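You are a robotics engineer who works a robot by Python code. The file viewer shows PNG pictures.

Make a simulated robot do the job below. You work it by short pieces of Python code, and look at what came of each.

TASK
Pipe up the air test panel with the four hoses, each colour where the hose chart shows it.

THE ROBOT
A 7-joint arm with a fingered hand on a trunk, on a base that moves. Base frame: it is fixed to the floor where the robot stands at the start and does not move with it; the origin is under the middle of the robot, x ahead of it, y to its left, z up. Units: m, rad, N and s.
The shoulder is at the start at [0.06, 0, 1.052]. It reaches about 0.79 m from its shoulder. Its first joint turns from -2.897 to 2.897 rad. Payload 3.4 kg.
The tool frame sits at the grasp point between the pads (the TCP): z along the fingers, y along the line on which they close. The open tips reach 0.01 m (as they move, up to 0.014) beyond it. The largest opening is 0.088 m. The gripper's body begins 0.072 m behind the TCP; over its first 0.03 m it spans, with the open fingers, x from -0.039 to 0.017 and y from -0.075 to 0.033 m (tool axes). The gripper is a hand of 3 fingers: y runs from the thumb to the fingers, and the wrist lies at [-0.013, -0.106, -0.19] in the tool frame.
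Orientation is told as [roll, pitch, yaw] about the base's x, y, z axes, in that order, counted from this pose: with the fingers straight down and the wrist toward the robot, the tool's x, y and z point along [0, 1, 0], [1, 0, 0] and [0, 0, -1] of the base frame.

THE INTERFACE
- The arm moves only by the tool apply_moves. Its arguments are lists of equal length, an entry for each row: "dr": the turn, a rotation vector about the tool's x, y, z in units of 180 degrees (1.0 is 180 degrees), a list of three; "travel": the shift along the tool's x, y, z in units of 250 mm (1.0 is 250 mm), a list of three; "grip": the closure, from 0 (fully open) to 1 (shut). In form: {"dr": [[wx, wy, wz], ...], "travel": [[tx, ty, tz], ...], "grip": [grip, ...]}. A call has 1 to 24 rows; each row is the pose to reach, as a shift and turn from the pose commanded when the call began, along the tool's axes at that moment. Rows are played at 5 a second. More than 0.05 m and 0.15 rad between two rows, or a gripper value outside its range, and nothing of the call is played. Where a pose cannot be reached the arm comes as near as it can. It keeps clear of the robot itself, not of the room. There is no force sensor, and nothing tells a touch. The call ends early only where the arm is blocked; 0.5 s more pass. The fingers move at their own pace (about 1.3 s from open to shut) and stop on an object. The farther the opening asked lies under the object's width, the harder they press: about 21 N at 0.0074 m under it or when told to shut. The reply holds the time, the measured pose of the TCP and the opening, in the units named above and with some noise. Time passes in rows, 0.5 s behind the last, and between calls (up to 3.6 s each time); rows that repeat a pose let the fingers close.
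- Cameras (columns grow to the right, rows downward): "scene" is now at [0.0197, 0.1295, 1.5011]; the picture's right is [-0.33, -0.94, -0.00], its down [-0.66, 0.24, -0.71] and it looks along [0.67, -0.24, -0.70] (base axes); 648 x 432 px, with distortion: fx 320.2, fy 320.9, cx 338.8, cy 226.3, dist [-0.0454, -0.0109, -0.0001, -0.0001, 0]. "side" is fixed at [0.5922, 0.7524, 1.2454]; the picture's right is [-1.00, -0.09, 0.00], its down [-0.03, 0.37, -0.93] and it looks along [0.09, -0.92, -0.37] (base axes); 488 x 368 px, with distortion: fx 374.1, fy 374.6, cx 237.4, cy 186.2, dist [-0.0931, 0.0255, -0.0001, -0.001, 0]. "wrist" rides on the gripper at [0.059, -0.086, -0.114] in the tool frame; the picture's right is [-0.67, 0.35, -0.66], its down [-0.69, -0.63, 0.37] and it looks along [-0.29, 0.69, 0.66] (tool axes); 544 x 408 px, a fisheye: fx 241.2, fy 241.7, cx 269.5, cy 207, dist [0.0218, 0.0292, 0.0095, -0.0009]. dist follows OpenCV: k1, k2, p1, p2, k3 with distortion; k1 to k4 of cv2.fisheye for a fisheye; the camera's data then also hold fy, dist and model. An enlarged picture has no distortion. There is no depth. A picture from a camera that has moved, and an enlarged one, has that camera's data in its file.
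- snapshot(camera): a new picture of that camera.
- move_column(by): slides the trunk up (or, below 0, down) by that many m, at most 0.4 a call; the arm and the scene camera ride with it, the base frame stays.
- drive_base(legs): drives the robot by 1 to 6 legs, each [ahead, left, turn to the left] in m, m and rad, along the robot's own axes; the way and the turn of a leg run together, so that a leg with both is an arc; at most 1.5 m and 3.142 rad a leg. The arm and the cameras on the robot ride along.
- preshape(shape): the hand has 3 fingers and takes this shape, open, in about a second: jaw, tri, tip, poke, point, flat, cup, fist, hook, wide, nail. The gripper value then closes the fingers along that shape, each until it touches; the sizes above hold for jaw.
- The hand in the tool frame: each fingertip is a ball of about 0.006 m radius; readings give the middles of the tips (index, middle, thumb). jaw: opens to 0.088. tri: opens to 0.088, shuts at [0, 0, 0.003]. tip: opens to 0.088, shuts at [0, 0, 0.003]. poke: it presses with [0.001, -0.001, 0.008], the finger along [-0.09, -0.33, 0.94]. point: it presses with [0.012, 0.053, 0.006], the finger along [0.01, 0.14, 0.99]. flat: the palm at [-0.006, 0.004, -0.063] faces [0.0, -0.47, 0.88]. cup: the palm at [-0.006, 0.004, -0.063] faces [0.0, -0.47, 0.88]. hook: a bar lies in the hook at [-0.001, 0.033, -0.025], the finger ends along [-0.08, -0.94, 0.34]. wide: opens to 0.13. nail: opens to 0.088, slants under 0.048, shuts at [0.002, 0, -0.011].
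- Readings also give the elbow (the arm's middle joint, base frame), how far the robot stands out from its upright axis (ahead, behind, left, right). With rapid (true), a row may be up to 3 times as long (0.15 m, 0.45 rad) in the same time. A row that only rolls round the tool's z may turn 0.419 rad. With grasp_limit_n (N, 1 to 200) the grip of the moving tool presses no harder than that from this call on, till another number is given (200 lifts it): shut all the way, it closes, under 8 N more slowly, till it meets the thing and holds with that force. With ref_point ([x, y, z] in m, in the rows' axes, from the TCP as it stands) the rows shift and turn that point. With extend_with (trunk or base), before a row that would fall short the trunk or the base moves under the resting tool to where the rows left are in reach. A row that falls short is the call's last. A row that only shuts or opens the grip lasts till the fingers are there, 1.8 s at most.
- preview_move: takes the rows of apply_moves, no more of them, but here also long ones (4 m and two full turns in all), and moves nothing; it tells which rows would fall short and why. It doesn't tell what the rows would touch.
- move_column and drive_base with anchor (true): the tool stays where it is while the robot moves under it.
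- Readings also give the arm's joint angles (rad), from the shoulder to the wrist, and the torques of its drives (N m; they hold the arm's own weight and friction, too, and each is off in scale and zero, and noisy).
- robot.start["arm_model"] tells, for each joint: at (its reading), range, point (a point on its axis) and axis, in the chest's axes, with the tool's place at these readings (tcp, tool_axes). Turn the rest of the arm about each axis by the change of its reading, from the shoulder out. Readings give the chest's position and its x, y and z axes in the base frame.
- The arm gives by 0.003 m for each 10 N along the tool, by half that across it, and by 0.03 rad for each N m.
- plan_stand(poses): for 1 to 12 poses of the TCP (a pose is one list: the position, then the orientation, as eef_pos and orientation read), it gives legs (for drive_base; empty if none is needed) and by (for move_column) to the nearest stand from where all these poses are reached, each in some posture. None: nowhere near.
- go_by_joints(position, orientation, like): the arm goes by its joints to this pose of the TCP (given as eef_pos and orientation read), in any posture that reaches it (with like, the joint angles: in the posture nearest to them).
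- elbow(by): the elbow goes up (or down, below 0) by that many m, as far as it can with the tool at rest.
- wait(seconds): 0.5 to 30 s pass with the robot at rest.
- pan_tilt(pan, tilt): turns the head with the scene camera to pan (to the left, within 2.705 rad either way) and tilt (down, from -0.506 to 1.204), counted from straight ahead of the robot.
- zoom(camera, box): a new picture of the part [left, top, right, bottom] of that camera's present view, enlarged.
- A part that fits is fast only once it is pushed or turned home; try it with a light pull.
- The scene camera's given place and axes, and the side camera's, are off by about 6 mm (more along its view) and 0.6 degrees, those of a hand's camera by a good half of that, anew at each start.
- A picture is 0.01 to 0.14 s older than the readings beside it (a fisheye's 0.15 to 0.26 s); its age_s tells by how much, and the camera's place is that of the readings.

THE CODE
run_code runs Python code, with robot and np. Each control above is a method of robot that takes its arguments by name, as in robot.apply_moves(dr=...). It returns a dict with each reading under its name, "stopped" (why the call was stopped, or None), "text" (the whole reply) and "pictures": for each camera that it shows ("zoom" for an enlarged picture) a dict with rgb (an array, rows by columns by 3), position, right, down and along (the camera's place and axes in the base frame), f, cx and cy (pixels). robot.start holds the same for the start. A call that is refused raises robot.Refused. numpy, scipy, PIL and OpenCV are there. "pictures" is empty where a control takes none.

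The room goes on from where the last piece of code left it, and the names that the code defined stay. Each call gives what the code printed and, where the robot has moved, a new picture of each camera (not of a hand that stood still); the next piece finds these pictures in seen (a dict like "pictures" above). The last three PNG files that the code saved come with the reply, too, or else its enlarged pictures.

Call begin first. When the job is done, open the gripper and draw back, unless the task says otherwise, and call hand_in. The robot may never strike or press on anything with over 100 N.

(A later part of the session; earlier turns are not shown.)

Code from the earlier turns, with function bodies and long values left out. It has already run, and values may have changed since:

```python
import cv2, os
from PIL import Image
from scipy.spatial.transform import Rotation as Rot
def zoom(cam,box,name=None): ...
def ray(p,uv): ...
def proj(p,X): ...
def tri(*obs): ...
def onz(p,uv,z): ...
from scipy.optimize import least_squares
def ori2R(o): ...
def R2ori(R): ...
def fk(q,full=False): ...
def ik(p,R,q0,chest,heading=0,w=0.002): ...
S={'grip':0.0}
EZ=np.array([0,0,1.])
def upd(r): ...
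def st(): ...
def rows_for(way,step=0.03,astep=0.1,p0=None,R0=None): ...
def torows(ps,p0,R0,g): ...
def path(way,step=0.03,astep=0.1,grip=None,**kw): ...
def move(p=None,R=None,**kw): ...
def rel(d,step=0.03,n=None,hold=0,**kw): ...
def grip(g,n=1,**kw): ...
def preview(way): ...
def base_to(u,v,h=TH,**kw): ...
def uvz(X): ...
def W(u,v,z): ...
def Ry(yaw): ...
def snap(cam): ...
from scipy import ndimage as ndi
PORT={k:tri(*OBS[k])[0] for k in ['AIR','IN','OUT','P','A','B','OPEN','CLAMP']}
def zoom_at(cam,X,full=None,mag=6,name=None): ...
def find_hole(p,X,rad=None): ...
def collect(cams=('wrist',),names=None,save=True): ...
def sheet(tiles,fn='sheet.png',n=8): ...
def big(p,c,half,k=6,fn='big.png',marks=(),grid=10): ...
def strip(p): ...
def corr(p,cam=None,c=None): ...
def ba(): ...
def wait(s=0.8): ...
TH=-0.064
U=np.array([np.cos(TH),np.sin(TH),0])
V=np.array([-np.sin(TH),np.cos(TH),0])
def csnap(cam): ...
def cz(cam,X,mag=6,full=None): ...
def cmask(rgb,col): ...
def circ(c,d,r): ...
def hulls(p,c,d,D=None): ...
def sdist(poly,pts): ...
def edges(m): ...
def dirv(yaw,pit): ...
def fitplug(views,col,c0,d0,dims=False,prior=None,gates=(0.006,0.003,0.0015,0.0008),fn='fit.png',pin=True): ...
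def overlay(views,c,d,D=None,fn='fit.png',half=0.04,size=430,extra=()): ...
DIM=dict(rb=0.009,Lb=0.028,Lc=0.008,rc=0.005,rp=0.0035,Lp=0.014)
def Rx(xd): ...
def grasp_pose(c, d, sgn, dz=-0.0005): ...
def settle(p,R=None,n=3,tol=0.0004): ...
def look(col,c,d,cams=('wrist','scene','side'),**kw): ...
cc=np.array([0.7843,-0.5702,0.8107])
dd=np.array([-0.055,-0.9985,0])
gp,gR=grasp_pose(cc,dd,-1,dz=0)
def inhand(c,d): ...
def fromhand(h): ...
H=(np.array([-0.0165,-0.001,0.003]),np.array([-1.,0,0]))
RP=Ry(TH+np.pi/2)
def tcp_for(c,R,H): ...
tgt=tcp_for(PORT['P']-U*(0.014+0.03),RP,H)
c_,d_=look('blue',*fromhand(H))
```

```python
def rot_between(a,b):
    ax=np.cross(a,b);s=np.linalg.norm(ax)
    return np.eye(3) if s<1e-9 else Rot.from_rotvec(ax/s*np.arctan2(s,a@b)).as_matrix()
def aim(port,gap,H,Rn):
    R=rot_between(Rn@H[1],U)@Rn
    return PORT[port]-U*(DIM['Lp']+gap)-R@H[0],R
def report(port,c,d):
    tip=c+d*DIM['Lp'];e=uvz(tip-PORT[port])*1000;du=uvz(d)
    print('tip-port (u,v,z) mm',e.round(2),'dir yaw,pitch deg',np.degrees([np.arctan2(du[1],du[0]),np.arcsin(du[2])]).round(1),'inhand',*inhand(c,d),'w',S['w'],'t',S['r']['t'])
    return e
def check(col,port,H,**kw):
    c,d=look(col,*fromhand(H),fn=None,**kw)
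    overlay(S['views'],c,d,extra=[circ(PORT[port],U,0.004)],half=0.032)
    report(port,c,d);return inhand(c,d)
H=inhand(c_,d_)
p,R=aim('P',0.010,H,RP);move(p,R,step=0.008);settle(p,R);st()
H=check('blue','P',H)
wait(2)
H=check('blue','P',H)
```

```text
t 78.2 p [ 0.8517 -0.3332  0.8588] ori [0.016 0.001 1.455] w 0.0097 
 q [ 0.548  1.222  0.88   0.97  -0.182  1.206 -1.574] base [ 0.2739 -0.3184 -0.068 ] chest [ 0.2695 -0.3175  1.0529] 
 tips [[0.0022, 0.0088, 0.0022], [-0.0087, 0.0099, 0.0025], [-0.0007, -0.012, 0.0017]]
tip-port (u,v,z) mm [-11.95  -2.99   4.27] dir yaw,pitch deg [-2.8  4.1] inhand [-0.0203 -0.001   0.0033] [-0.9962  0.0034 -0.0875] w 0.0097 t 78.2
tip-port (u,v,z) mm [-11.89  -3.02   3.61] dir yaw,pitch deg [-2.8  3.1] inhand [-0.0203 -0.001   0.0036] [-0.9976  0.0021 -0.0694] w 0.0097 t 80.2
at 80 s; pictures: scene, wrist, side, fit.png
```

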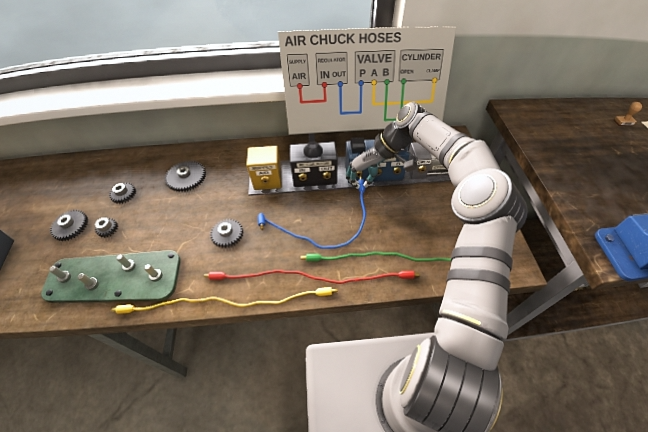

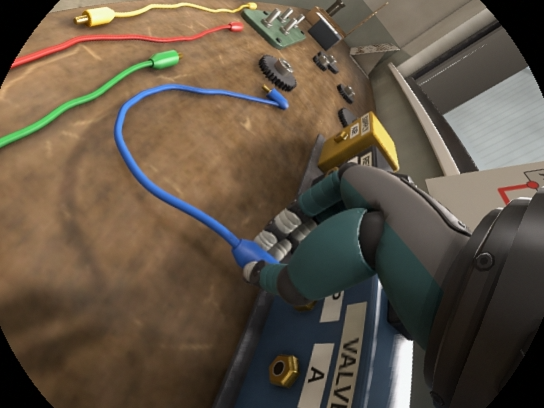

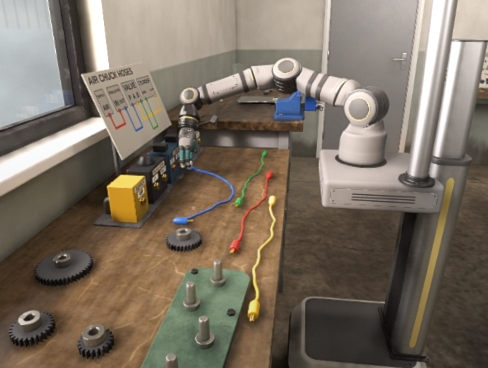

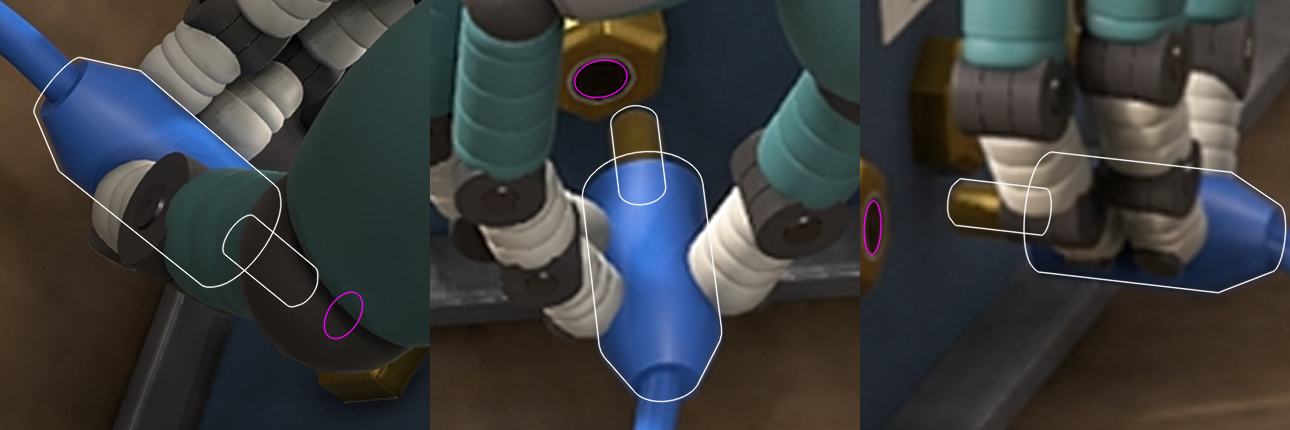

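```python
def crop(p,X,half=0.025,size=430,gam=0.6):
    s=p['f']/((X-p['position'])@p['along']);ce=proj(p,X);k=size/(2*half*s)
    M=np.array([[k,0,size/2-k*ce[0]],[0,k,size/2-k*ce[1]]])
    im=cv2.warpAffine(p['rgb'],M,(size,size),flags=cv2.INTER_CUBIC)
    return (255*(im/255.)**gam).astype(np.uint8),M
c_,d_=fromhand(H);top=[];bot=[]
for p in S['views']:
    im,M=crop(p,c_,0.035);top.append(im.copy())
    for col,cl in (('blue',(255,255,255)),('gold',(255,0,0))):
        for e in edges(cmask(p['rgb'],col))@M[:,:2].T+M[:,2]: cv2.circle(im,(int(e[0]),int(e[1])),0,cl)
    bot.append(im)
Image.fromarray(np.vstack([np.hstack(top),np.hstack(bot)])).save('m.png')
```

```text
at 80 s; pictures: m.png
```

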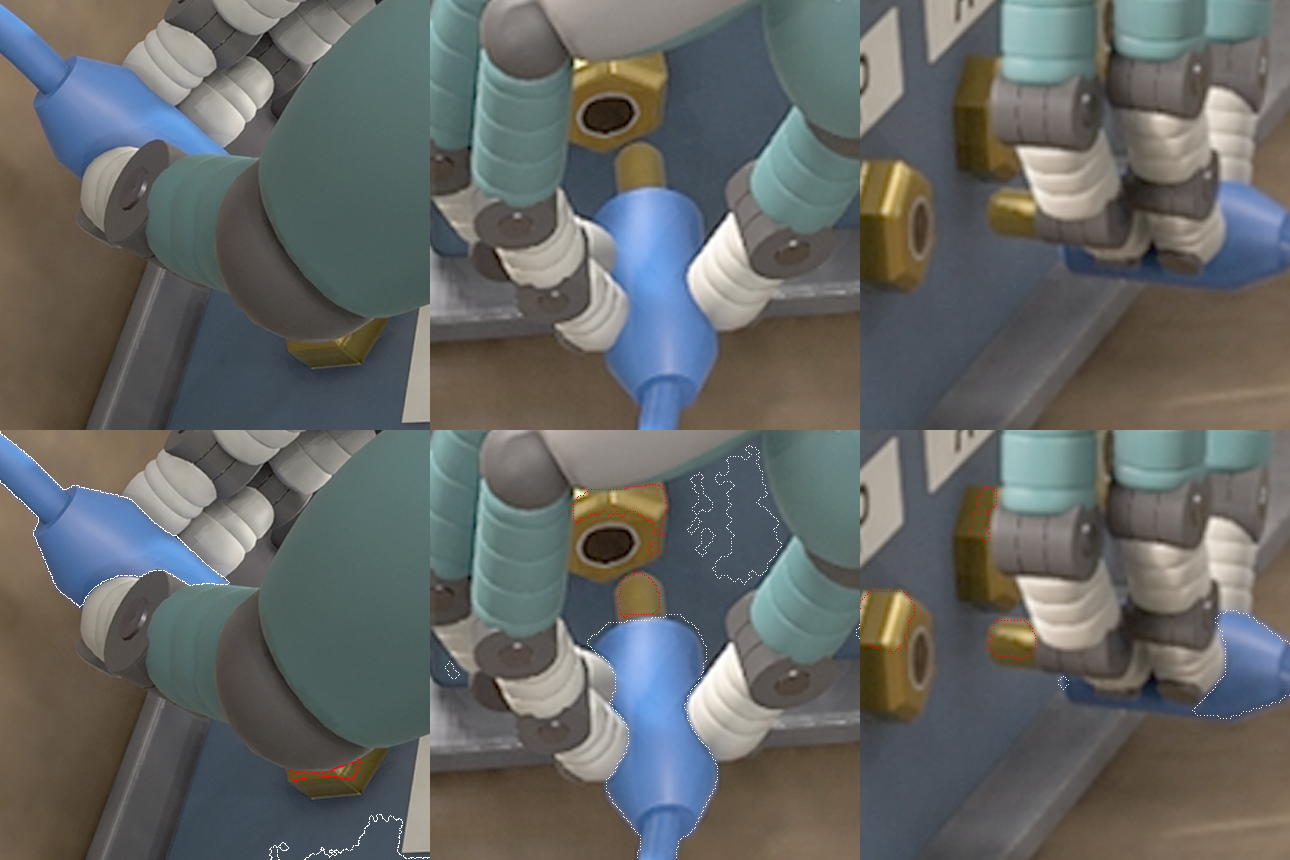

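```python
HUE={'blue':(110,9,110),'green':(62,16,80),'red':(2,7,130),'yellow':(24,7,70),'gold':(22,6,100)}
def prep(p):
    if '_lab' not in p:
        g=(p['rgb']/255.).astype(np.float32)**0.6
        p['_lab']=cv2.GaussianBlur(cv2.cvtColor(g,cv2.COLOR_RGB2Lab),(0,0),0.6)*np.array([0.6,1,1],np.float32)
        p['_hsv']=cv2.cvtColor(cv2.GaussianBlur(p['rgb'],(0,0),0.8),cv2.COLOR_RGB2HSV).astype(np.float32)
    return p['_lab'],p['_hsv']
def samp(im,pts,order=1):
    return np.stack([ndi.map_coordinates(im[...,i],[pts[...,1],pts[...,0]],order=order,mode='nearest') for i in range(3)],-1)
def like(hsv,col):
    h0,dh,s0=HUE[col];d=np.abs((hsv[...,0]-h0+90)%180-90)
    return (d<=dh)&(hsv[...,1]>s0)
def polysamp(poly,sp):
    e=np.roll(poly,-1,0)-poly;L=np.linalg.norm(e,axis=1);cum=np.r_[0,np.cumsum(L)]
    t=np.arange(0,cum[-1],sp);i=np.searchsorted(cum,t,'right')-1
    pt=poly[i]+e[i]*((t-cum[i])/L[i])[:,None];n=np.stack([e[i,1],-e[i,0]],1)/L[i,None]
    if ((poly.mean(0)-pt)*n).sum(1).mean()>0: n=-n
    return pt,n
def edgepts(p,col,c,d,gate):
    lab,hsv=prep(p);s=p['f']/((c-p['position'])@p['along']);hb,hp=hulls(p,c,d);out=[]
    Hh,Ww=lab.shape[:2]
    for poly,other,cl,sp in ((hb,hp,col,0.001),(hp,hb,'gold',0.0005)):
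        pt,n=polysamp(poly,sp*s)
        front=d@(p['position']-c)>0
        if cl==col and poly is hb: k=sdist(other,pt)>0.0004*s
        else: k=(sdist(other,pt)>0.0004*s)|(front&(np.linalg.norm(pt-proj(p,c),axis=1)>0.005*s))
        k&=(pt[:,0]>4)&(pt[:,0]<Ww-5)&(pt[:,1]>4)&(pt[:,1]<Hh-5)
        pt,n=pt[k],n[k]
        if not len(pt): out.append(np.zeros((0,2)));continue
        g=max(gate*s,1.5);ts=np.arange(-g,g+.01,0.25);w=max(1.0,0.00025*s)
        Q=pt[:,None]+ts[None,:,None]*n[:,None]
        G=np.linalg.norm(samp(lab,Q+w*n[:,None])-samp(lab,Q-w*n[:,None]),axis=-1)
        ins=like(samp(hsv,Q-(w+1.3)*n[:,None],0),cl)
        outs=like(samp(hsv,Q+(w+1.8)*n[:,None],0),cl)
        Gs=G*ins*np.where(outs,0.45,1)*np.exp(-0.3*(ts/g)**2);j=Gs.argmax(1);ii=np.arange(len(pt))
        ok=(Gs[ii,j]>3.5)&(j>0)&(j<len(ts)-1)
        jj=np.clip(j,1,len(ts)-2);ok&=(G[ii,jj]>=G[ii,jj-1]-0.3)&(G[ii,jj]>=G[ii,jj+1]-0.3)
        out.append(Q[ii,j][ok])
    return out[0],out[1],s
def refine(views,col,c,d,gates=(0.002,0.0012,0.0008),prior=None):
    x=np.r_[c,np.arctan2(d[1],d[0]),np.arcsin(d[2])]
    for gate in gates:
        sel=[edgepts(p,col,x[:3],dirv(x[3],x[4]),gate) for p in views]
        def f(x):
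            c,d=x[:3],dirv(x[3],x[4]);r=[]
            for p,(kb,kg,s) in zip(views,sel):
                hb,hp=hulls(p,c,d)
                if len(kb): r.append(sdist(hb,kb)/s*1000)
                if len(kg): r.append(sdist(hp,kg)/s*1000)
            if prior: r.append(np.repeat(np.atleast_1d(prior(c,d)),20)/3)
            return np.concatenate(r)
        x=least_squares(f,x,loss='cauchy',f_scale=gate*1000/2.5,x_scale=np.r_[[0.001]*3,0.03,0.03],max_nfev=30).x
    S['sel']=sel
    return x[:3],dirv(x[3],x[4])
def overlay(views,c,d,D=None,fn='fit.png',half=0.036,size=430,extra=()):
    tl=[]
    for i,p in enumerate(views):
        im,M=crop(p,c-d*0.007,half,size)
        A=lambda h:np.atleast_2d(h)@M[:,:2].T+M[:,2]
        for h in hulls(p,c,d,D):
            for e in polysamp(A(h),5)[0]: cv2.circle(im,(int(round(e[0])),int(round(e[1]))),0,(255,255,255))
        for X in extra:
            for e in A(proj(p,X))[::2]: cv2.circle(im,(int(round(e[0])),int(round(e[1]))),0,(255,0,255))
        tl.append(im)
    Image.fromarray(np.hstack(tl)).save(fn)
def look(col,c,d,cams=('wrist','scene','side'),coarse=True,prior=None,wmag=3.5,extra=(),gates=(0.002,0.0012,0.0008)):
    vs=[cz(cam,c-d*0.005,6 if cam!='wrist' else wmag) for cam in cams];S['views']=vs
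    if coarse: c,d=fitplug(vs,col,c,d,fn=None,prior=prior,pin=col!='yellow')
    c,d=refine(vs,col,c,d,prior=prior,gates=gates)
    overlay(vs,c,d,extra=extra)
    return c,d
def check(col,port,H,**kw):
    c,d=look(col,*fromhand(H),extra=[circ(PORT[port],U,0.004)],**kw)
    report(port,c,d);return inhand(c,d)
c_,d_=refine(S['views'],'blue',c_,d_);report('P',c_,d_);H=inhand(c_,d_)
print([(len(a),len(b)) for a,b,s in S['sel']])
p,R=aim('P',0.006,H,RP);move(p,R,step=0.004);settle(p,R);st()
H=check('blue','P',H)
```

```text
tip-port (u,v,z) mm [-12.01  -3.07   2.56] dir yaw,pitch deg [-3.2  2.1] inhand [-0.0202 -0.001   0.0044] [-0.9987 -0.0042 -0.0518] w 0.0097 t 80.2
[(40, 0), (33, 31), (55, 40)]
t 85.3 p [ 0.8566 -0.3321  0.8579] ori [ 0.05  -0.004  1.509] w 0.0097 
 q [ 0.45   1.304  0.866  0.761 -0.192  1.354 -1.602] base [ 0.2739 -0.3184 -0.068 ] chest [ 0.2695 -0.3175  1.0529] 
 tips [[0.0022, 0.0088, 0.0022], [-0.0091, 0.011, 0.0029], [-0.0019, -0.012, 0.0022]]
tip-port (u,v,z) mm [-5.14  2.09  1.1 ] dir yaw,pitch deg [1.4 0.4] inhand [-0.0223  0.0005  0.0038] [-0.9982  0.0215 -0.0561] w 0.0097 t 85.3
at 85 s; pictures: scene, wrist, side, fit.png
```

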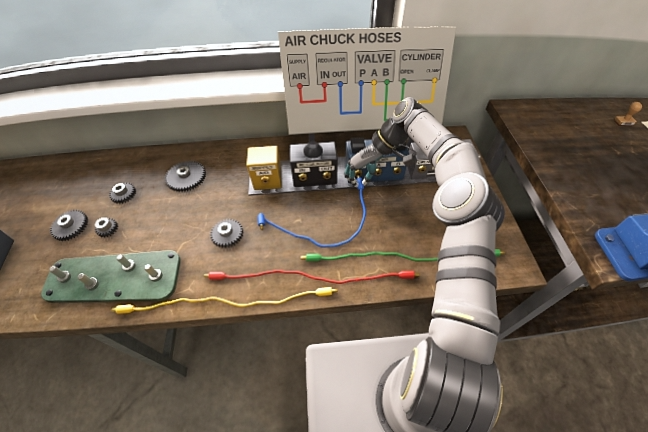

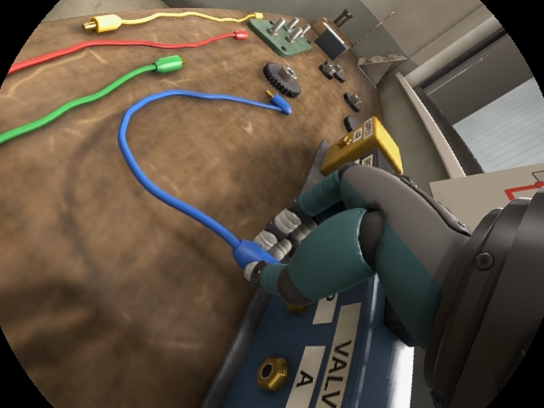

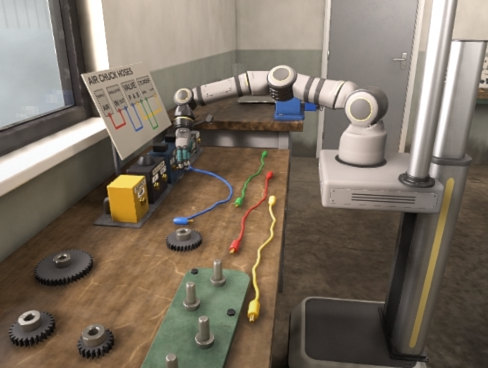

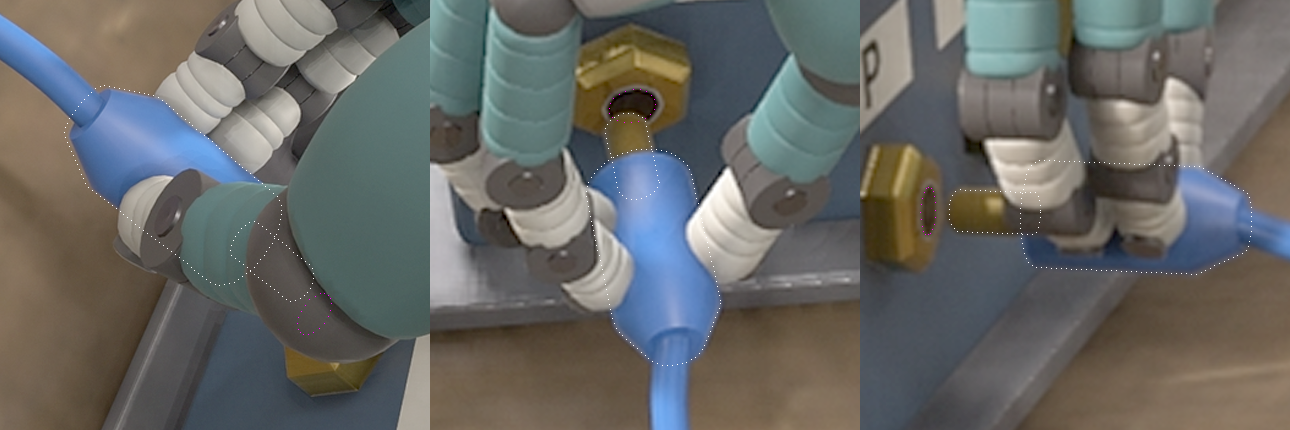

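```python
def nudge(du,dv,dz,n=2,w=0.6,**kw):
    p0=S['p'].copy();rel(W(du,dv,dz)/1000,n=n,**kw);wait(w);print('moved',(uvz(S['p']-p0)*1000).round(1),'tau',S['tau'],'tips',S['tips'].tolist())
nudge(2.5,-2.0,-1.1)
H=check('blue','P',H,coarse=False)
```

```text
moved [ 2.3 -2.4  0.2] tau [  0.23 -14.17   4.42  -2.95   0.42   0.18   0.07] tips [[0.0022, 0.0088, 0.0022], [-0.0102, 0.0101, 0.0028], [-0.0007, -0.0126, 0.0022]]
tip-port (u,v,z) mm [-2.58 -0.97 -0.76] dir yaw,pitch deg [1.1 0.2] inhand [-0.0227 -0.0001  0.0058] [-0.9984  0.0169 -0.0539] w 0.0087 t 87.1
at 87 s; pictures: scene, wrist, side, fit.png
```

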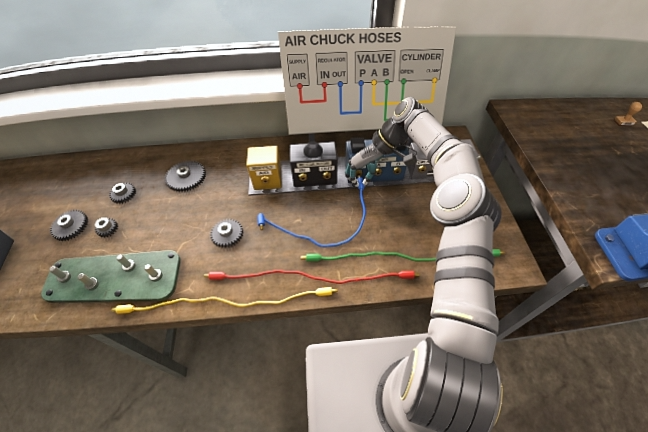

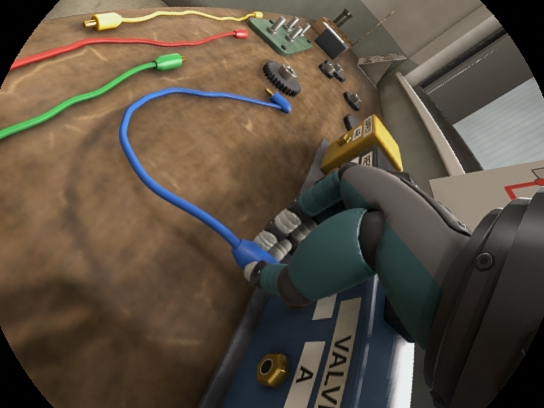

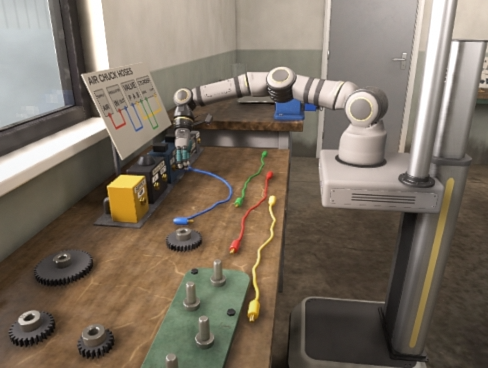

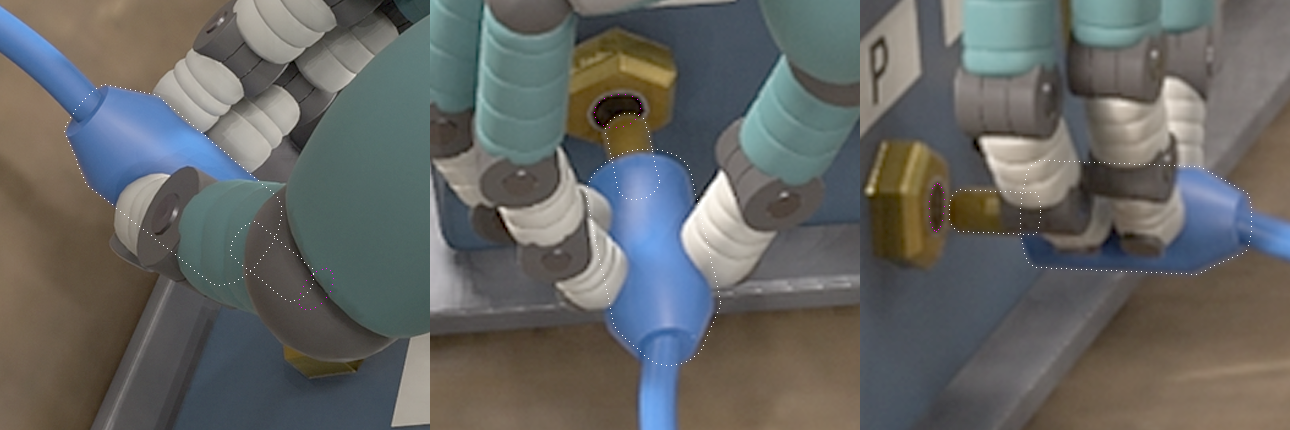

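```python
c_,d_=refine(S['views'][1:],'blue',*fromhand(H));e=report('P',c_,d_)
nudge(0.5,-e[1],-e[2])
H=check('blue','P',inhand(c_,d_) if False else H,coarse=False,cams=('scene','side'))
```

```text
tip-port (u,v,z) mm [-3.08 -0.75 -0.59] dir yaw,pitch deg [-0.3 -0.1] inhand [-0.0222  0.0005  0.0056] [-0.9988 -0.0075 -0.0489] w 0.0087 t 87.1
moved [0.2 0.3 0.4] tau [  0.37 -14.12   4.54  -3.21   0.42   0.17   0.07] tips [[0.0022, 0.0088, 0.0022], [-0.0102, 0.0101, 0.0028], [-0.0007, -0.0126, 0.0022]]
tip-port (u,v,z) mm [-3.   -0.8  -0.38] dir yaw,pitch deg [-0.9 -0.3] inhand [-0.0221  0.0002  0.0058] [-0.9989 -0.0175 -0.0445] w 0.0086 t 88.3
at 88 s; pictures: scene, wrist, side, fit.png
```

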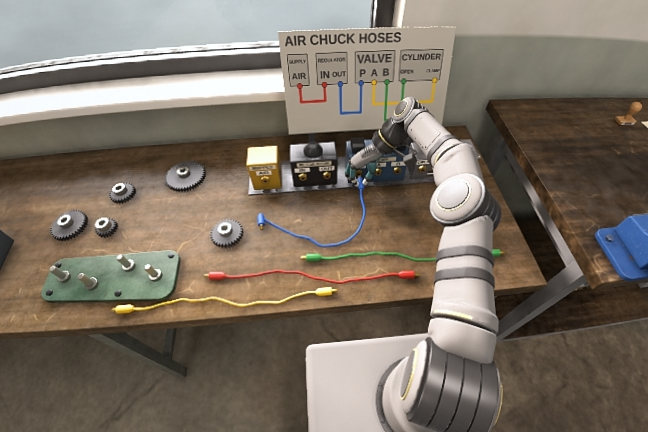

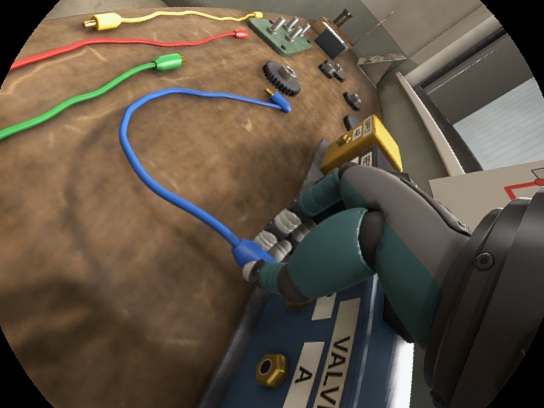

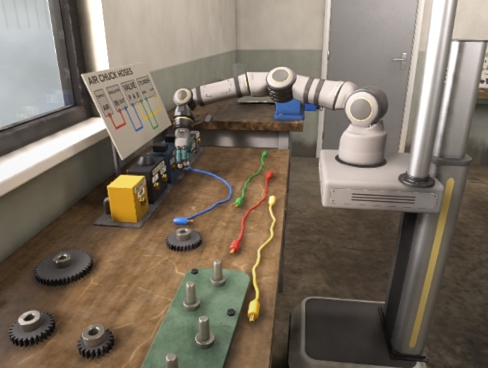

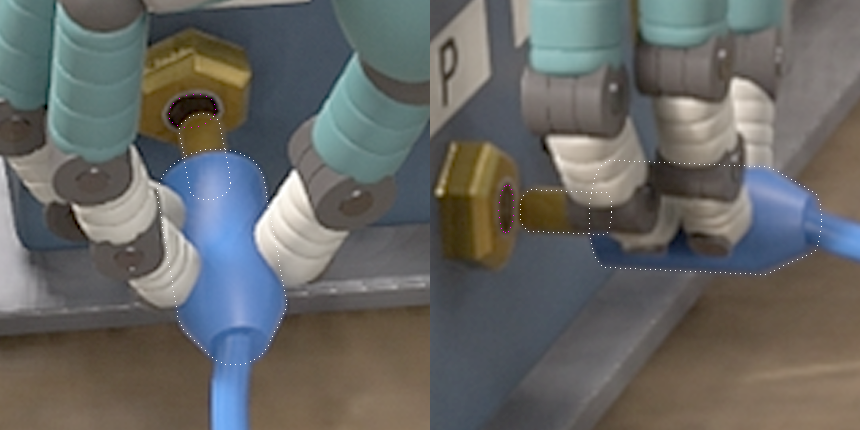

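```python
nudge(8,0.4,0.2,n=6)
H=check('blue','P',H,coarse=False,cams=('scene','side'))
```

```text
moved [ 7.7  1.4 -1. ] tau [  0.46 -14.67   3.77  -3.89   0.35  -0.84  -0.03] tips [[0.0022, 0.0088, 0.0022], [-0.0102, 0.0101, 0.0028], [-0.0007, -0.0126, 0.0022]]
tip-port (u,v,z) mm [3.38 0.1  0.04] dir yaw,pitch deg [-0.2 -1.3] inhand [-0.0207 -0.0005  0.0042] [-0.9996 -0.0086 -0.0274] w 0.0086 t 90.7
at 91 s; pictures: scene, wrist, side, fit.png
```

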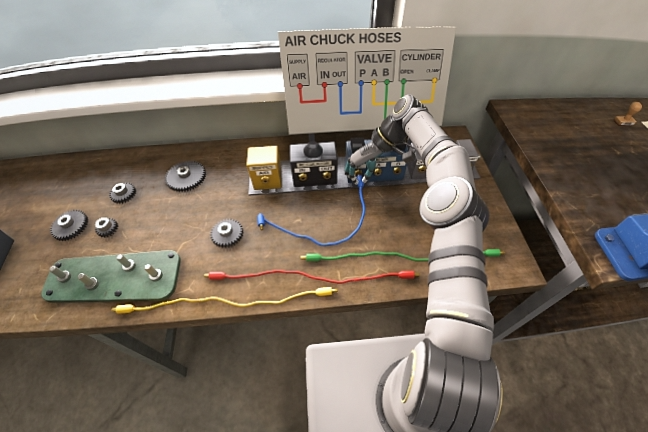

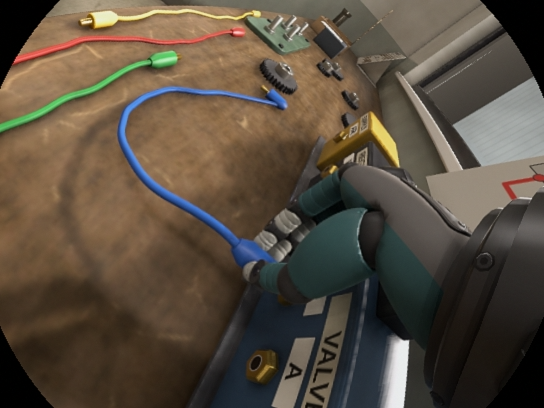

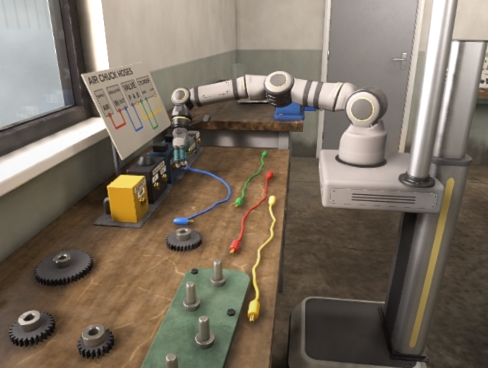

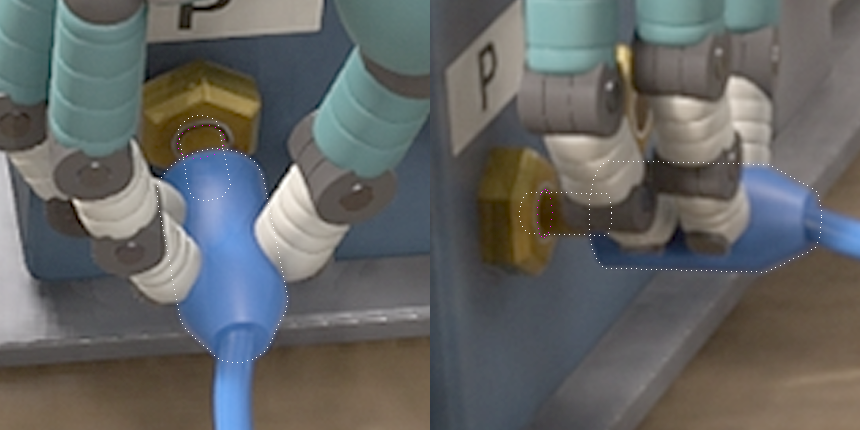

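```python
nudge(6,-0.3,0.5,n=4);H=check('blue','P',H,coarse=False,cams=('scene','side'),gates=(0.003,0.002,0.001))
nudge(6,0,0,n=4);H=check('blue','P',H,coarse=False,cams=('scene','side'),gates=(0.003,0.002,0.001));st()
```

```text
moved [5.2 0.5 0.1] tau [  0.53 -15.93   3.38  -4.34   0.34  -1.8   -0.08] tips [[0.0022, 0.0088, 0.0022], [-0.0102, 0.0101, 0.0028], [-0.0019, -0.0116, 0.0013]]
tip-port (u,v,z) mm [7.96 1.43 1.34] dir yaw,pitch deg [ 1.3 -0.4] inhand [-0.02   -0.      0.0031] [-0.9986  0.018  -0.0488] w 0.009 t 92.5
moved [ 0.6 -0.3  1.3] tau [  0.73 -16.57   2.66  -5.25   0.45  -3.26  -0.23] tips [[0.0022, 0.0088, 0.0022], [-0.0102, 0.0101, 0.0028], [-0.0009, -0.012, 0.0024]]
tip-port (u,v,z) mm [9.3  1.3  2.06] dir yaw,pitch deg [0.8 0.4] inhand [-0.0208  0.0002  0.0038] [-0.998   0.0079 -0.0634] w 0.009 t 94.2
t 94.2 p [ 0.8725 -0.3335  0.8589] ori [ 0.057 -0.004  1.513] w 0.009 
 q [ 0.223  1.501  0.84   0.22  -0.197  1.604 -1.644] base [ 0.2738 -0.3184 -0.068 ] chest [ 0.2681 -0.3174  1.0521] 
 tips [[0.0022, 0.0088, 0.0022], [-0.0102, 0.0101, 0.0028], [-0.0009, -0.012, 0.0024]]
at 94 s; pictures: scene, wrist, side, fit.png
```

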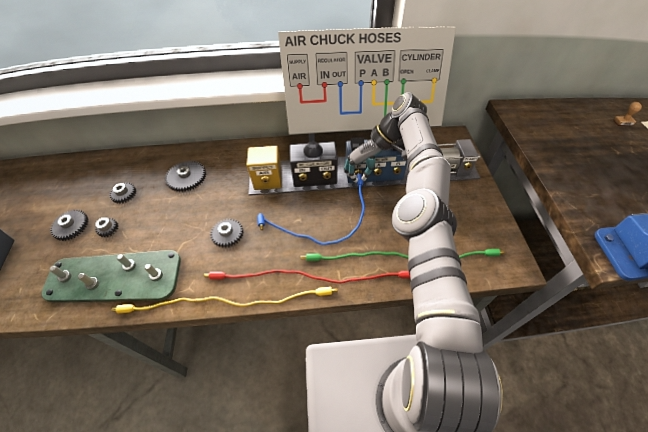

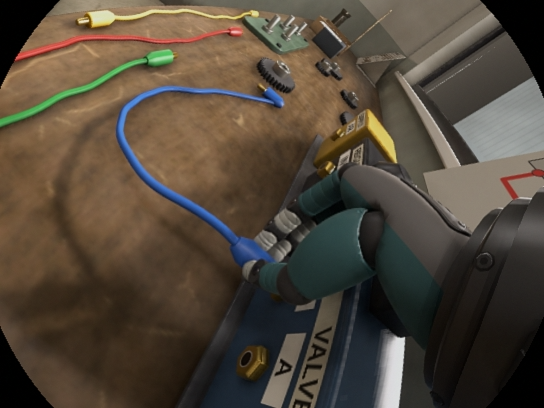

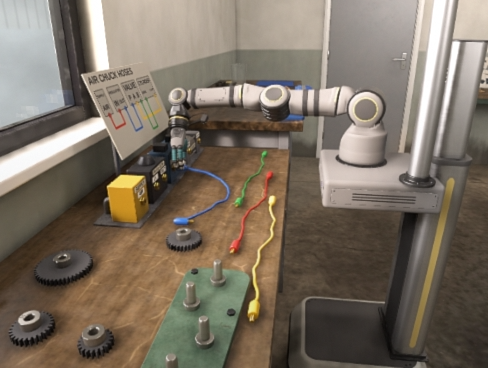

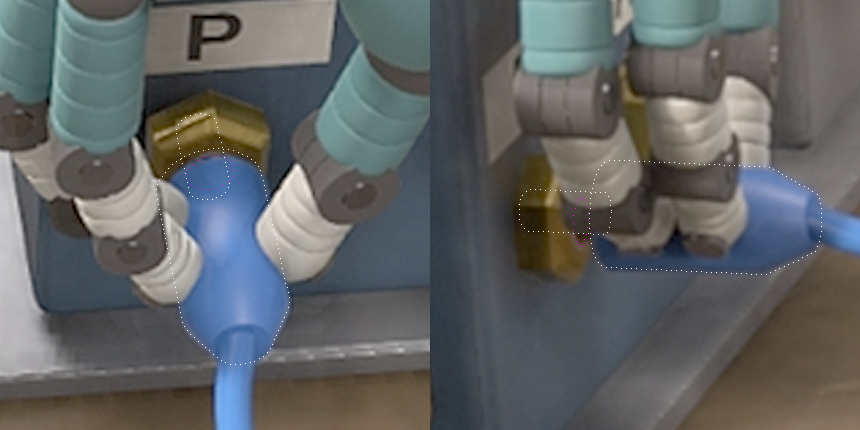

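```python
print(S['r']['text'][:200])
nudge(-6,0,0,n=3);H=check('blue','P',H,coarse=False,cams=('scene','side'),gates=(0.003,0.002,0.001))
nudge(-24,0,0,n=10);st()
scf=corr(csnap('scene'));sdf=corr(csnap('side'))
for uv in [(100,328),(300,314),(540,290)]: print('edge',uvz(onz(scf,uv,0.8016)))
print('platform FL',uvz(onz(scf,(307,346),0.897)), uvz(onz(scf,(307,346),0.88)),'base',uvz(np.r_[S['chest'][:2],0]))
zoom('scene',[440,230,600,350]);zoom('side',[250,130,450,290])
```

```text
t: 94.2
eef_pos: [0.8725, -0.3335, 0.8589]
orientation: [0.057, -0.004, 1.513]
gripper_width: 0.009
shape: jaw
fingertips: [[0.0022, 0.0088, 0.0022], [-0.0102, 0.0101, 0.0028], [-0.0009, -0.012, 0.002
moved [-2.1 -0.3 -1.3] tau [ -0.77 -13.32   3.77  -2.21   0.6    1.02   0.12] tips [[0.0022, 0.0088, 0.0022], [-0.0102, 0.0101, 0.0028], [-0.0034, -0.0108, 0.0019]]
tip-port (u,v,z) mm [9.24 0.8  1.89] dir yaw,pitch deg [1.9 2.4] inhand [-0.0228 -0.0002  0.0032] [-0.9953  0.0304 -0.0918] w 0.009 t 95.9
moved [-24.3  -1.2  -0.1] tau [  0.44 -13.41   4.73  -3.09   0.42   0.13   0.07] tips [[0.0022, 0.0088, 0.0022], [-0.0104, 0.0093, 0.0027], [-0.0017, -0.0116, 0.0019]]
t 99.1 p [ 0.8461 -0.3333  0.8575] ori [ 0.052 -0.002  1.512] w 0.0097 
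 q [ 0.506  1.25   0.862  0.89  -0.173  1.302 -1.602] base [ 0.2739 -0.3184 -0.068 ] chest [ 0.2702 -0.3179  1.0514] 
 tips [[0.0022, 0.0088, 0.0022], [-0.0104, 0.0093, 0.0027], [-0.0017, -0.0116, 0.0019]]
edge [0.5659 0.3427 0.8016]
edge [ 0.5583 -0.0985  0.8016]
edge [ 0.5538 -0.6642  0.8016]
platform FL [ 0.4622 -0.1157  0.897 ] [ 0.4667 -0.1147  0.88  ] base [ 0.29 -0.3   0.  ]
at 99 s; pictures: scene, wrist, side, fit.png
```

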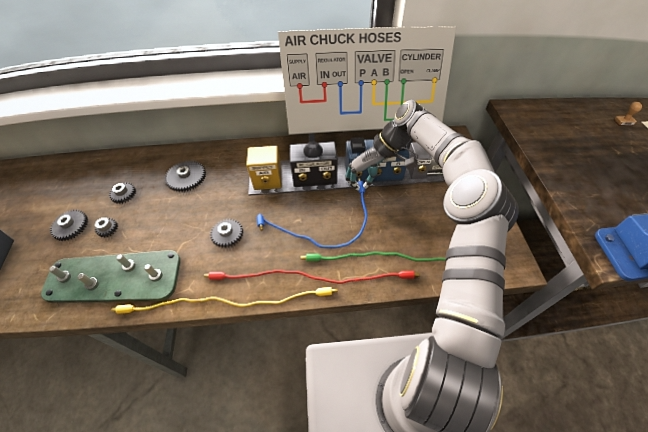

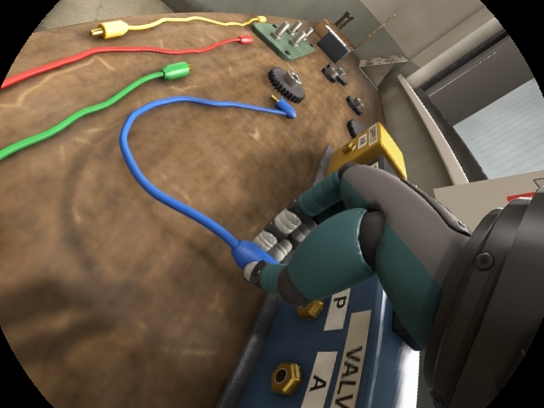

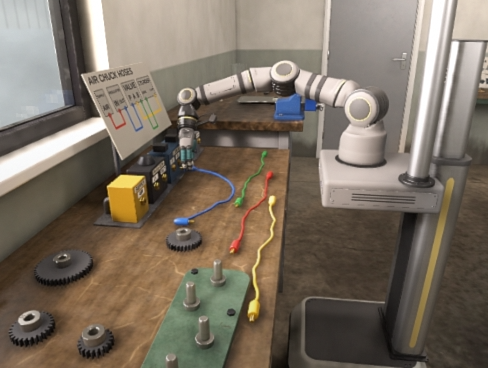

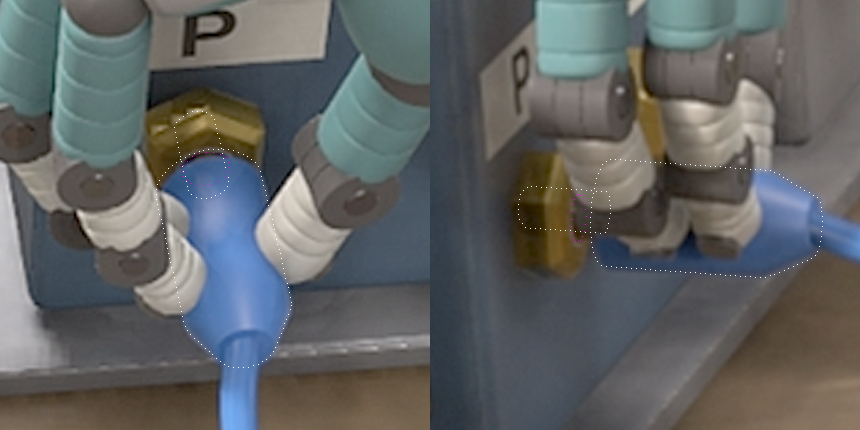

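```python
def base_to(u,v,h=None,**kw):
    ca=np.array(S['r']['chest axes']);hd=np.arctan2(ca[0][1],ca[0][0])
    d=(u*U+v*V)[:2]-S['chest'][:2];c,s=np.cos(hd),np.sin(hd);legs=[]
    if h is not None and abs(h-hd)>0.02:
        legs.append([0,0,float(h-hd)]);c,s=np.cos(h),np.sin(h)
    legs.append([float(c*d[0]+s*d[1]),float(-s*d[0]+c*d[1]),0])
    r=upd(robot.drive_base(legs=legs,**kw));wait();ca=np.array(S['r']['chest axes']);print('base now',uvz(S['chest']),np.arctan2(ca[0][1],ca[0][0]));return r
nudge(-15,0,0,n=3)
base_to(0.345,-0.35,anchor=True);st()
H=(np.array([-0.0222,0.,0.0045]),np.array([-0.9985,0,-0.05]))
p,R=aim('P',0.008,H,RP);move(p,R,step=0.008);settle(p,R);st()
H=check('blue','P',H)
```

```text
moved [-15.5   0.3  -1.7] tau [  0.24 -12.9    5.17  -2.97   0.4    0.2    0.1 ] tips [[0.0022, 0.0088, 0.0022], [-0.0104, 0.0093, 0.0027], [-0.0017, -0.0116, 0.0019]]
base now [ 0.3435 -0.3494  1.0526] -0.07296758680757895
t 103.8 p [ 0.8302 -0.33    0.8585] ori [ 0.052 -0.002  1.512] w 0.0097 
 q [ 0.677  1.019  0.923  1.475 -0.122  0.99  -1.531] base [ 0.322  -0.3698 -0.075 ] chest [ 0.3204 -0.3707  1.0526] 
 tips [[0.0022, 0.0088, 0.0022], [-0.0104, 0.0093, 0.0027], [-0.0017, -0.0116, 0.0019]]
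t 108.5 p [ 0.853  -0.3335  0.8577] ori [ 0.057 -0.002  1.507] w 0.0096 
 q [ 0.6    1.08   0.897  1.319 -0.133  1.054 -1.522] base [ 0.322  -0.3698 -0.075 ] chest [ 0.3205 -0.3707  1.0526] 
 tips [[0.0022, 0.0088, 0.0022], [-0.0092, 0.0096, 0.0029], [-0.0024, -0.0108, 0.0022]]
tip-port (u,v,z) mm [-7.72  1.91 -0.58] dir yaw,pitch deg [ 3.8 -0.2] inhand [-0.0233  0.0015  0.005 ] [-0.9964  0.0652 -0.0536] w 0.0096 t 108.5
at 108 s; pictures: scene, wrist, side, fit.png
```

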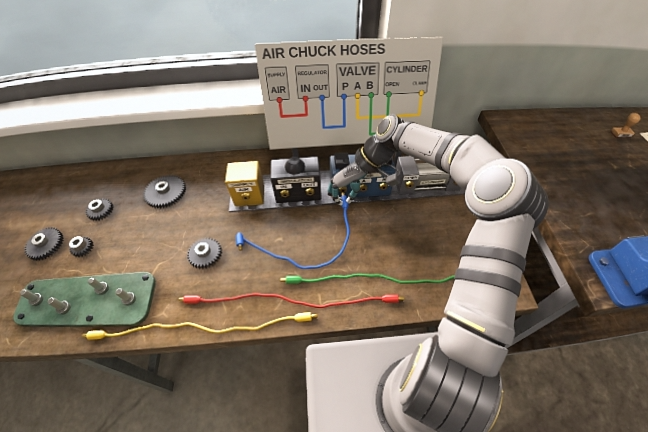

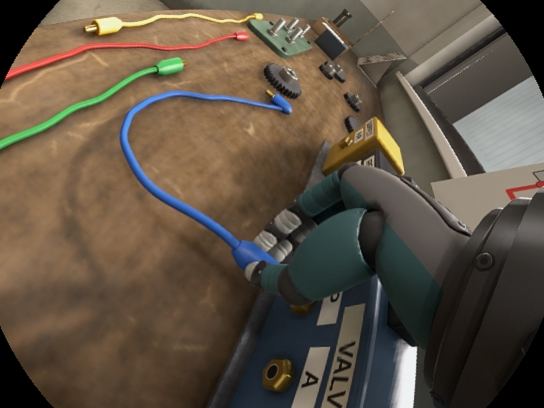

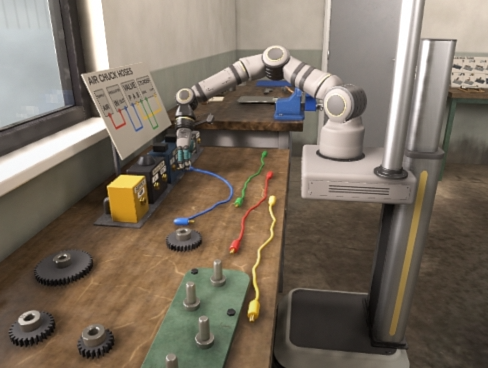

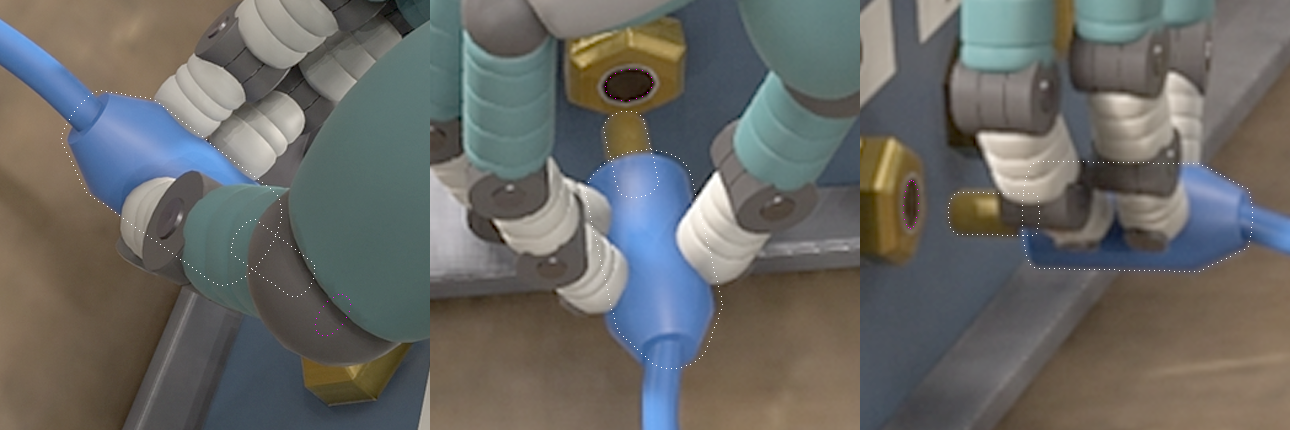

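```python
OFF={'scene':np.zeros(2),'side':np.zeros(2),'wrist':np.zeros(2)}
def cz(cam,X,mag=6,full=None):
    full=full or csnap(cam)
    p=corr(zoom_at(cam,X,corr(full,cam),mag));p['cx']=p['cx']+OFF[cam][0]*p['f'];p['cy']=p['cy']+OFF[cam][1]*p['f']
    return p
def zero(cam,port,p=None):
    p=p or cz(cam,PORT[port]);b=find_hole(p,PORT[port],0.004)
    if b is None: print('no hole',cam,port);return
    e=b[1]-proj(p,PORT[port]);OFF[cam]=OFF[cam]+e/p['f'];print('zero',cam,port,e.round(2),'axes mm',(b[2]*1000).round(1))
zero('scene','P')
def align(col,port,H,gap=3.0,n=3,cams=('scene','side'),tol=0.55,**kw):
    for i in range(n):
        H=check(col,port,H,coarse=False,cams=cams,**kw);c,d=fromhand(H);e=uvz(c+d*DIM['Lp']-PORT[port])*1000
        if np.hypot(e[1],e[2])<tol and e[0]>-gap-1.5: break
        if i==n-1: break
        nudge(max(0,-gap-e[0])*(0.7 if i==0 else 1),-e[1],-e[2])
    return H,e
H,e=align('blue','P',H)
```

```text
zero scene P [-0.04  0.04] axes mm [2.8 4.3]
tip-port (u,v,z) mm [-8.29  1.9  -0.48] dir yaw,pitch deg [ 1.7 -0.6] inhand [-0.0227  0.0019  0.0048] [-0.9985  0.0299 -0.0463] w 0.0096 t 108.5
moved [ 4.3 -0.3  0.7] tau [  0.29 -12.1    5.55  -3.05   0.38   0.08   0.09] tips [[0.0022, 0.0088, 0.0022], [-0.0092, 0.0096, 0.0029], [-0.0024, -0.0108, 0.0022]]
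tip-port (u,v,z) mm [-4.53 -0.55  0.61] dir yaw,pitch deg [ 2.  -0.5] inhand [-0.0221 -0.0003  0.0045] [-0.9982  0.0351 -0.0479] w 0.0096 t 109.8
moved [ 3.   0.3 -1.2] tau [  0.21 -11.98   5.66  -2.98   0.31   0.11   0.09] tips [[0.0022, 0.0088, 0.0022], [-0.0092, 0.0096, 0.0029], [-0.0024, -0.0108, 0.0022]]
tip-port (u,v,z) mm [-3.12  0.54 -0.08] dir yaw,pitch deg [ 1.9 -0.6] inhand [-0.0205  0.0006  0.004 ] [-0.9984  0.0326 -0.0466] w 0.0096 t 111.0
at 111 s; pictures: scene, wrist, side, fit.png
```

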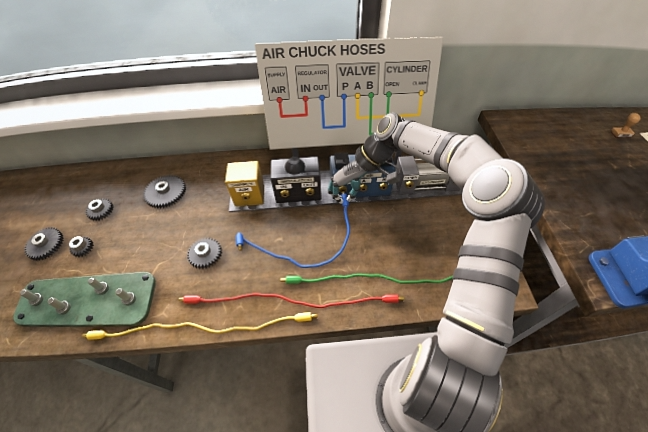

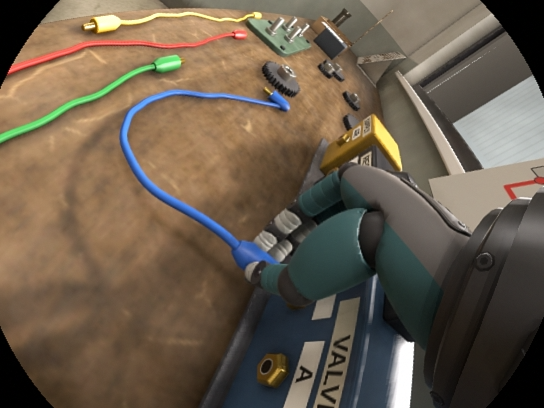

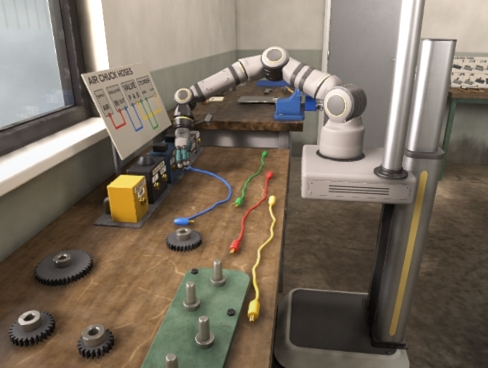

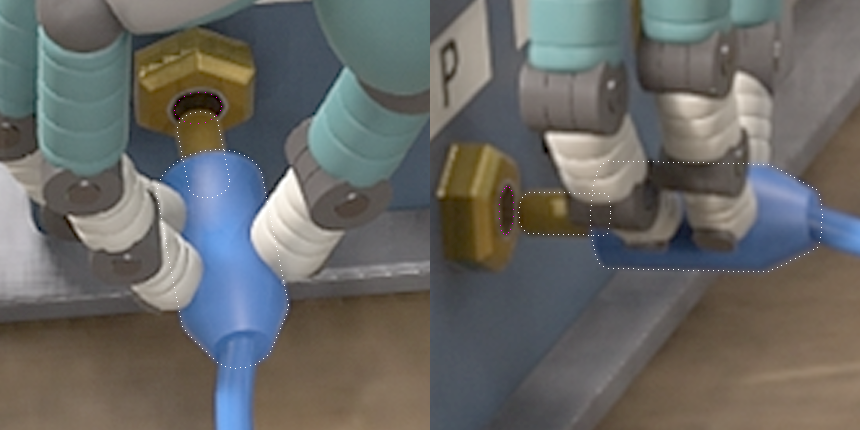

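```python
def jac_force(tau0):
    q=S['q'];J=np.zeros((3,7))
    for i in range(7):
        dq=np.zeros(7);dq[i]=1e-4;J[:,i]=(fk(q+dq)[0]-fk(q-dq)[0])/2e-4
    return J
def push(col,port,H,steps,cams=('scene','side')):
    for s in steps:
        nudge(s,0,0,n=max(2,int(abs(s)/1.5)));H=check(col,port,H,coarse=False,cams=cams,gates=(0.003,0.002,0.001))
    return H
H=push('blue','P',H,[9,4,4])
```

```text
moved [6.4 1.3 1.6] tau [  0.9  -12.71   5.3   -4.39   0.11  -1.16  -0.03] tips [[0.0022, 0.0088, 0.0022], [-0.0092, 0.0096, 0.0029], [-0.0006, -0.0116, 0.0026]]
tip-port (u,v,z) mm [ 3.48 -0.08 -0.2 ] dir yaw,pitch deg [-0.1 -1.1] inhand [-0.0208 -0.0009  0.0056] [-0.9992 -0.0023 -0.0406] w 0.0092 t 113.2
moved [ 3.5  0.5 -0.1] tau [  0.9  -13.17   5.6   -4.77   0.21  -1.4   -0.05] tips [[0.0022, 0.0088, 0.0022], [-0.0092, 0.0096, 0.0029], [-0.0006, -0.0116, 0.0026]]
tip-port (u,v,z) mm [7.41 1.56 1.25] dir yaw,pitch deg [ 2.3 -0.2] inhand [-0.0212 -0.0004  0.0042] [-0.9977  0.0371 -0.057 ] w 0.0088 t 114.6
moved [ 3.4 -1.8 -0.3] tau [  1.74 -14.17   5.32  -6.51  -0.12  -3.24  -0.22] tips [[0.0022, 0.0088, 0.0022], [-0.0092, 0.0096, 0.0029], [-0.0008, -0.0111, 0.0025]]
tip-port (u,v,z) mm [9.38 1.43 2.  ] dir yaw,pitch deg [1.8 0.8] inhand [-0.0197  0.0014  0.0035] [-0.9971  0.0277 -0.0715] w 0.0089 t 115.9
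at 116 s; pictures: scene, wrist, side, fit.png
```

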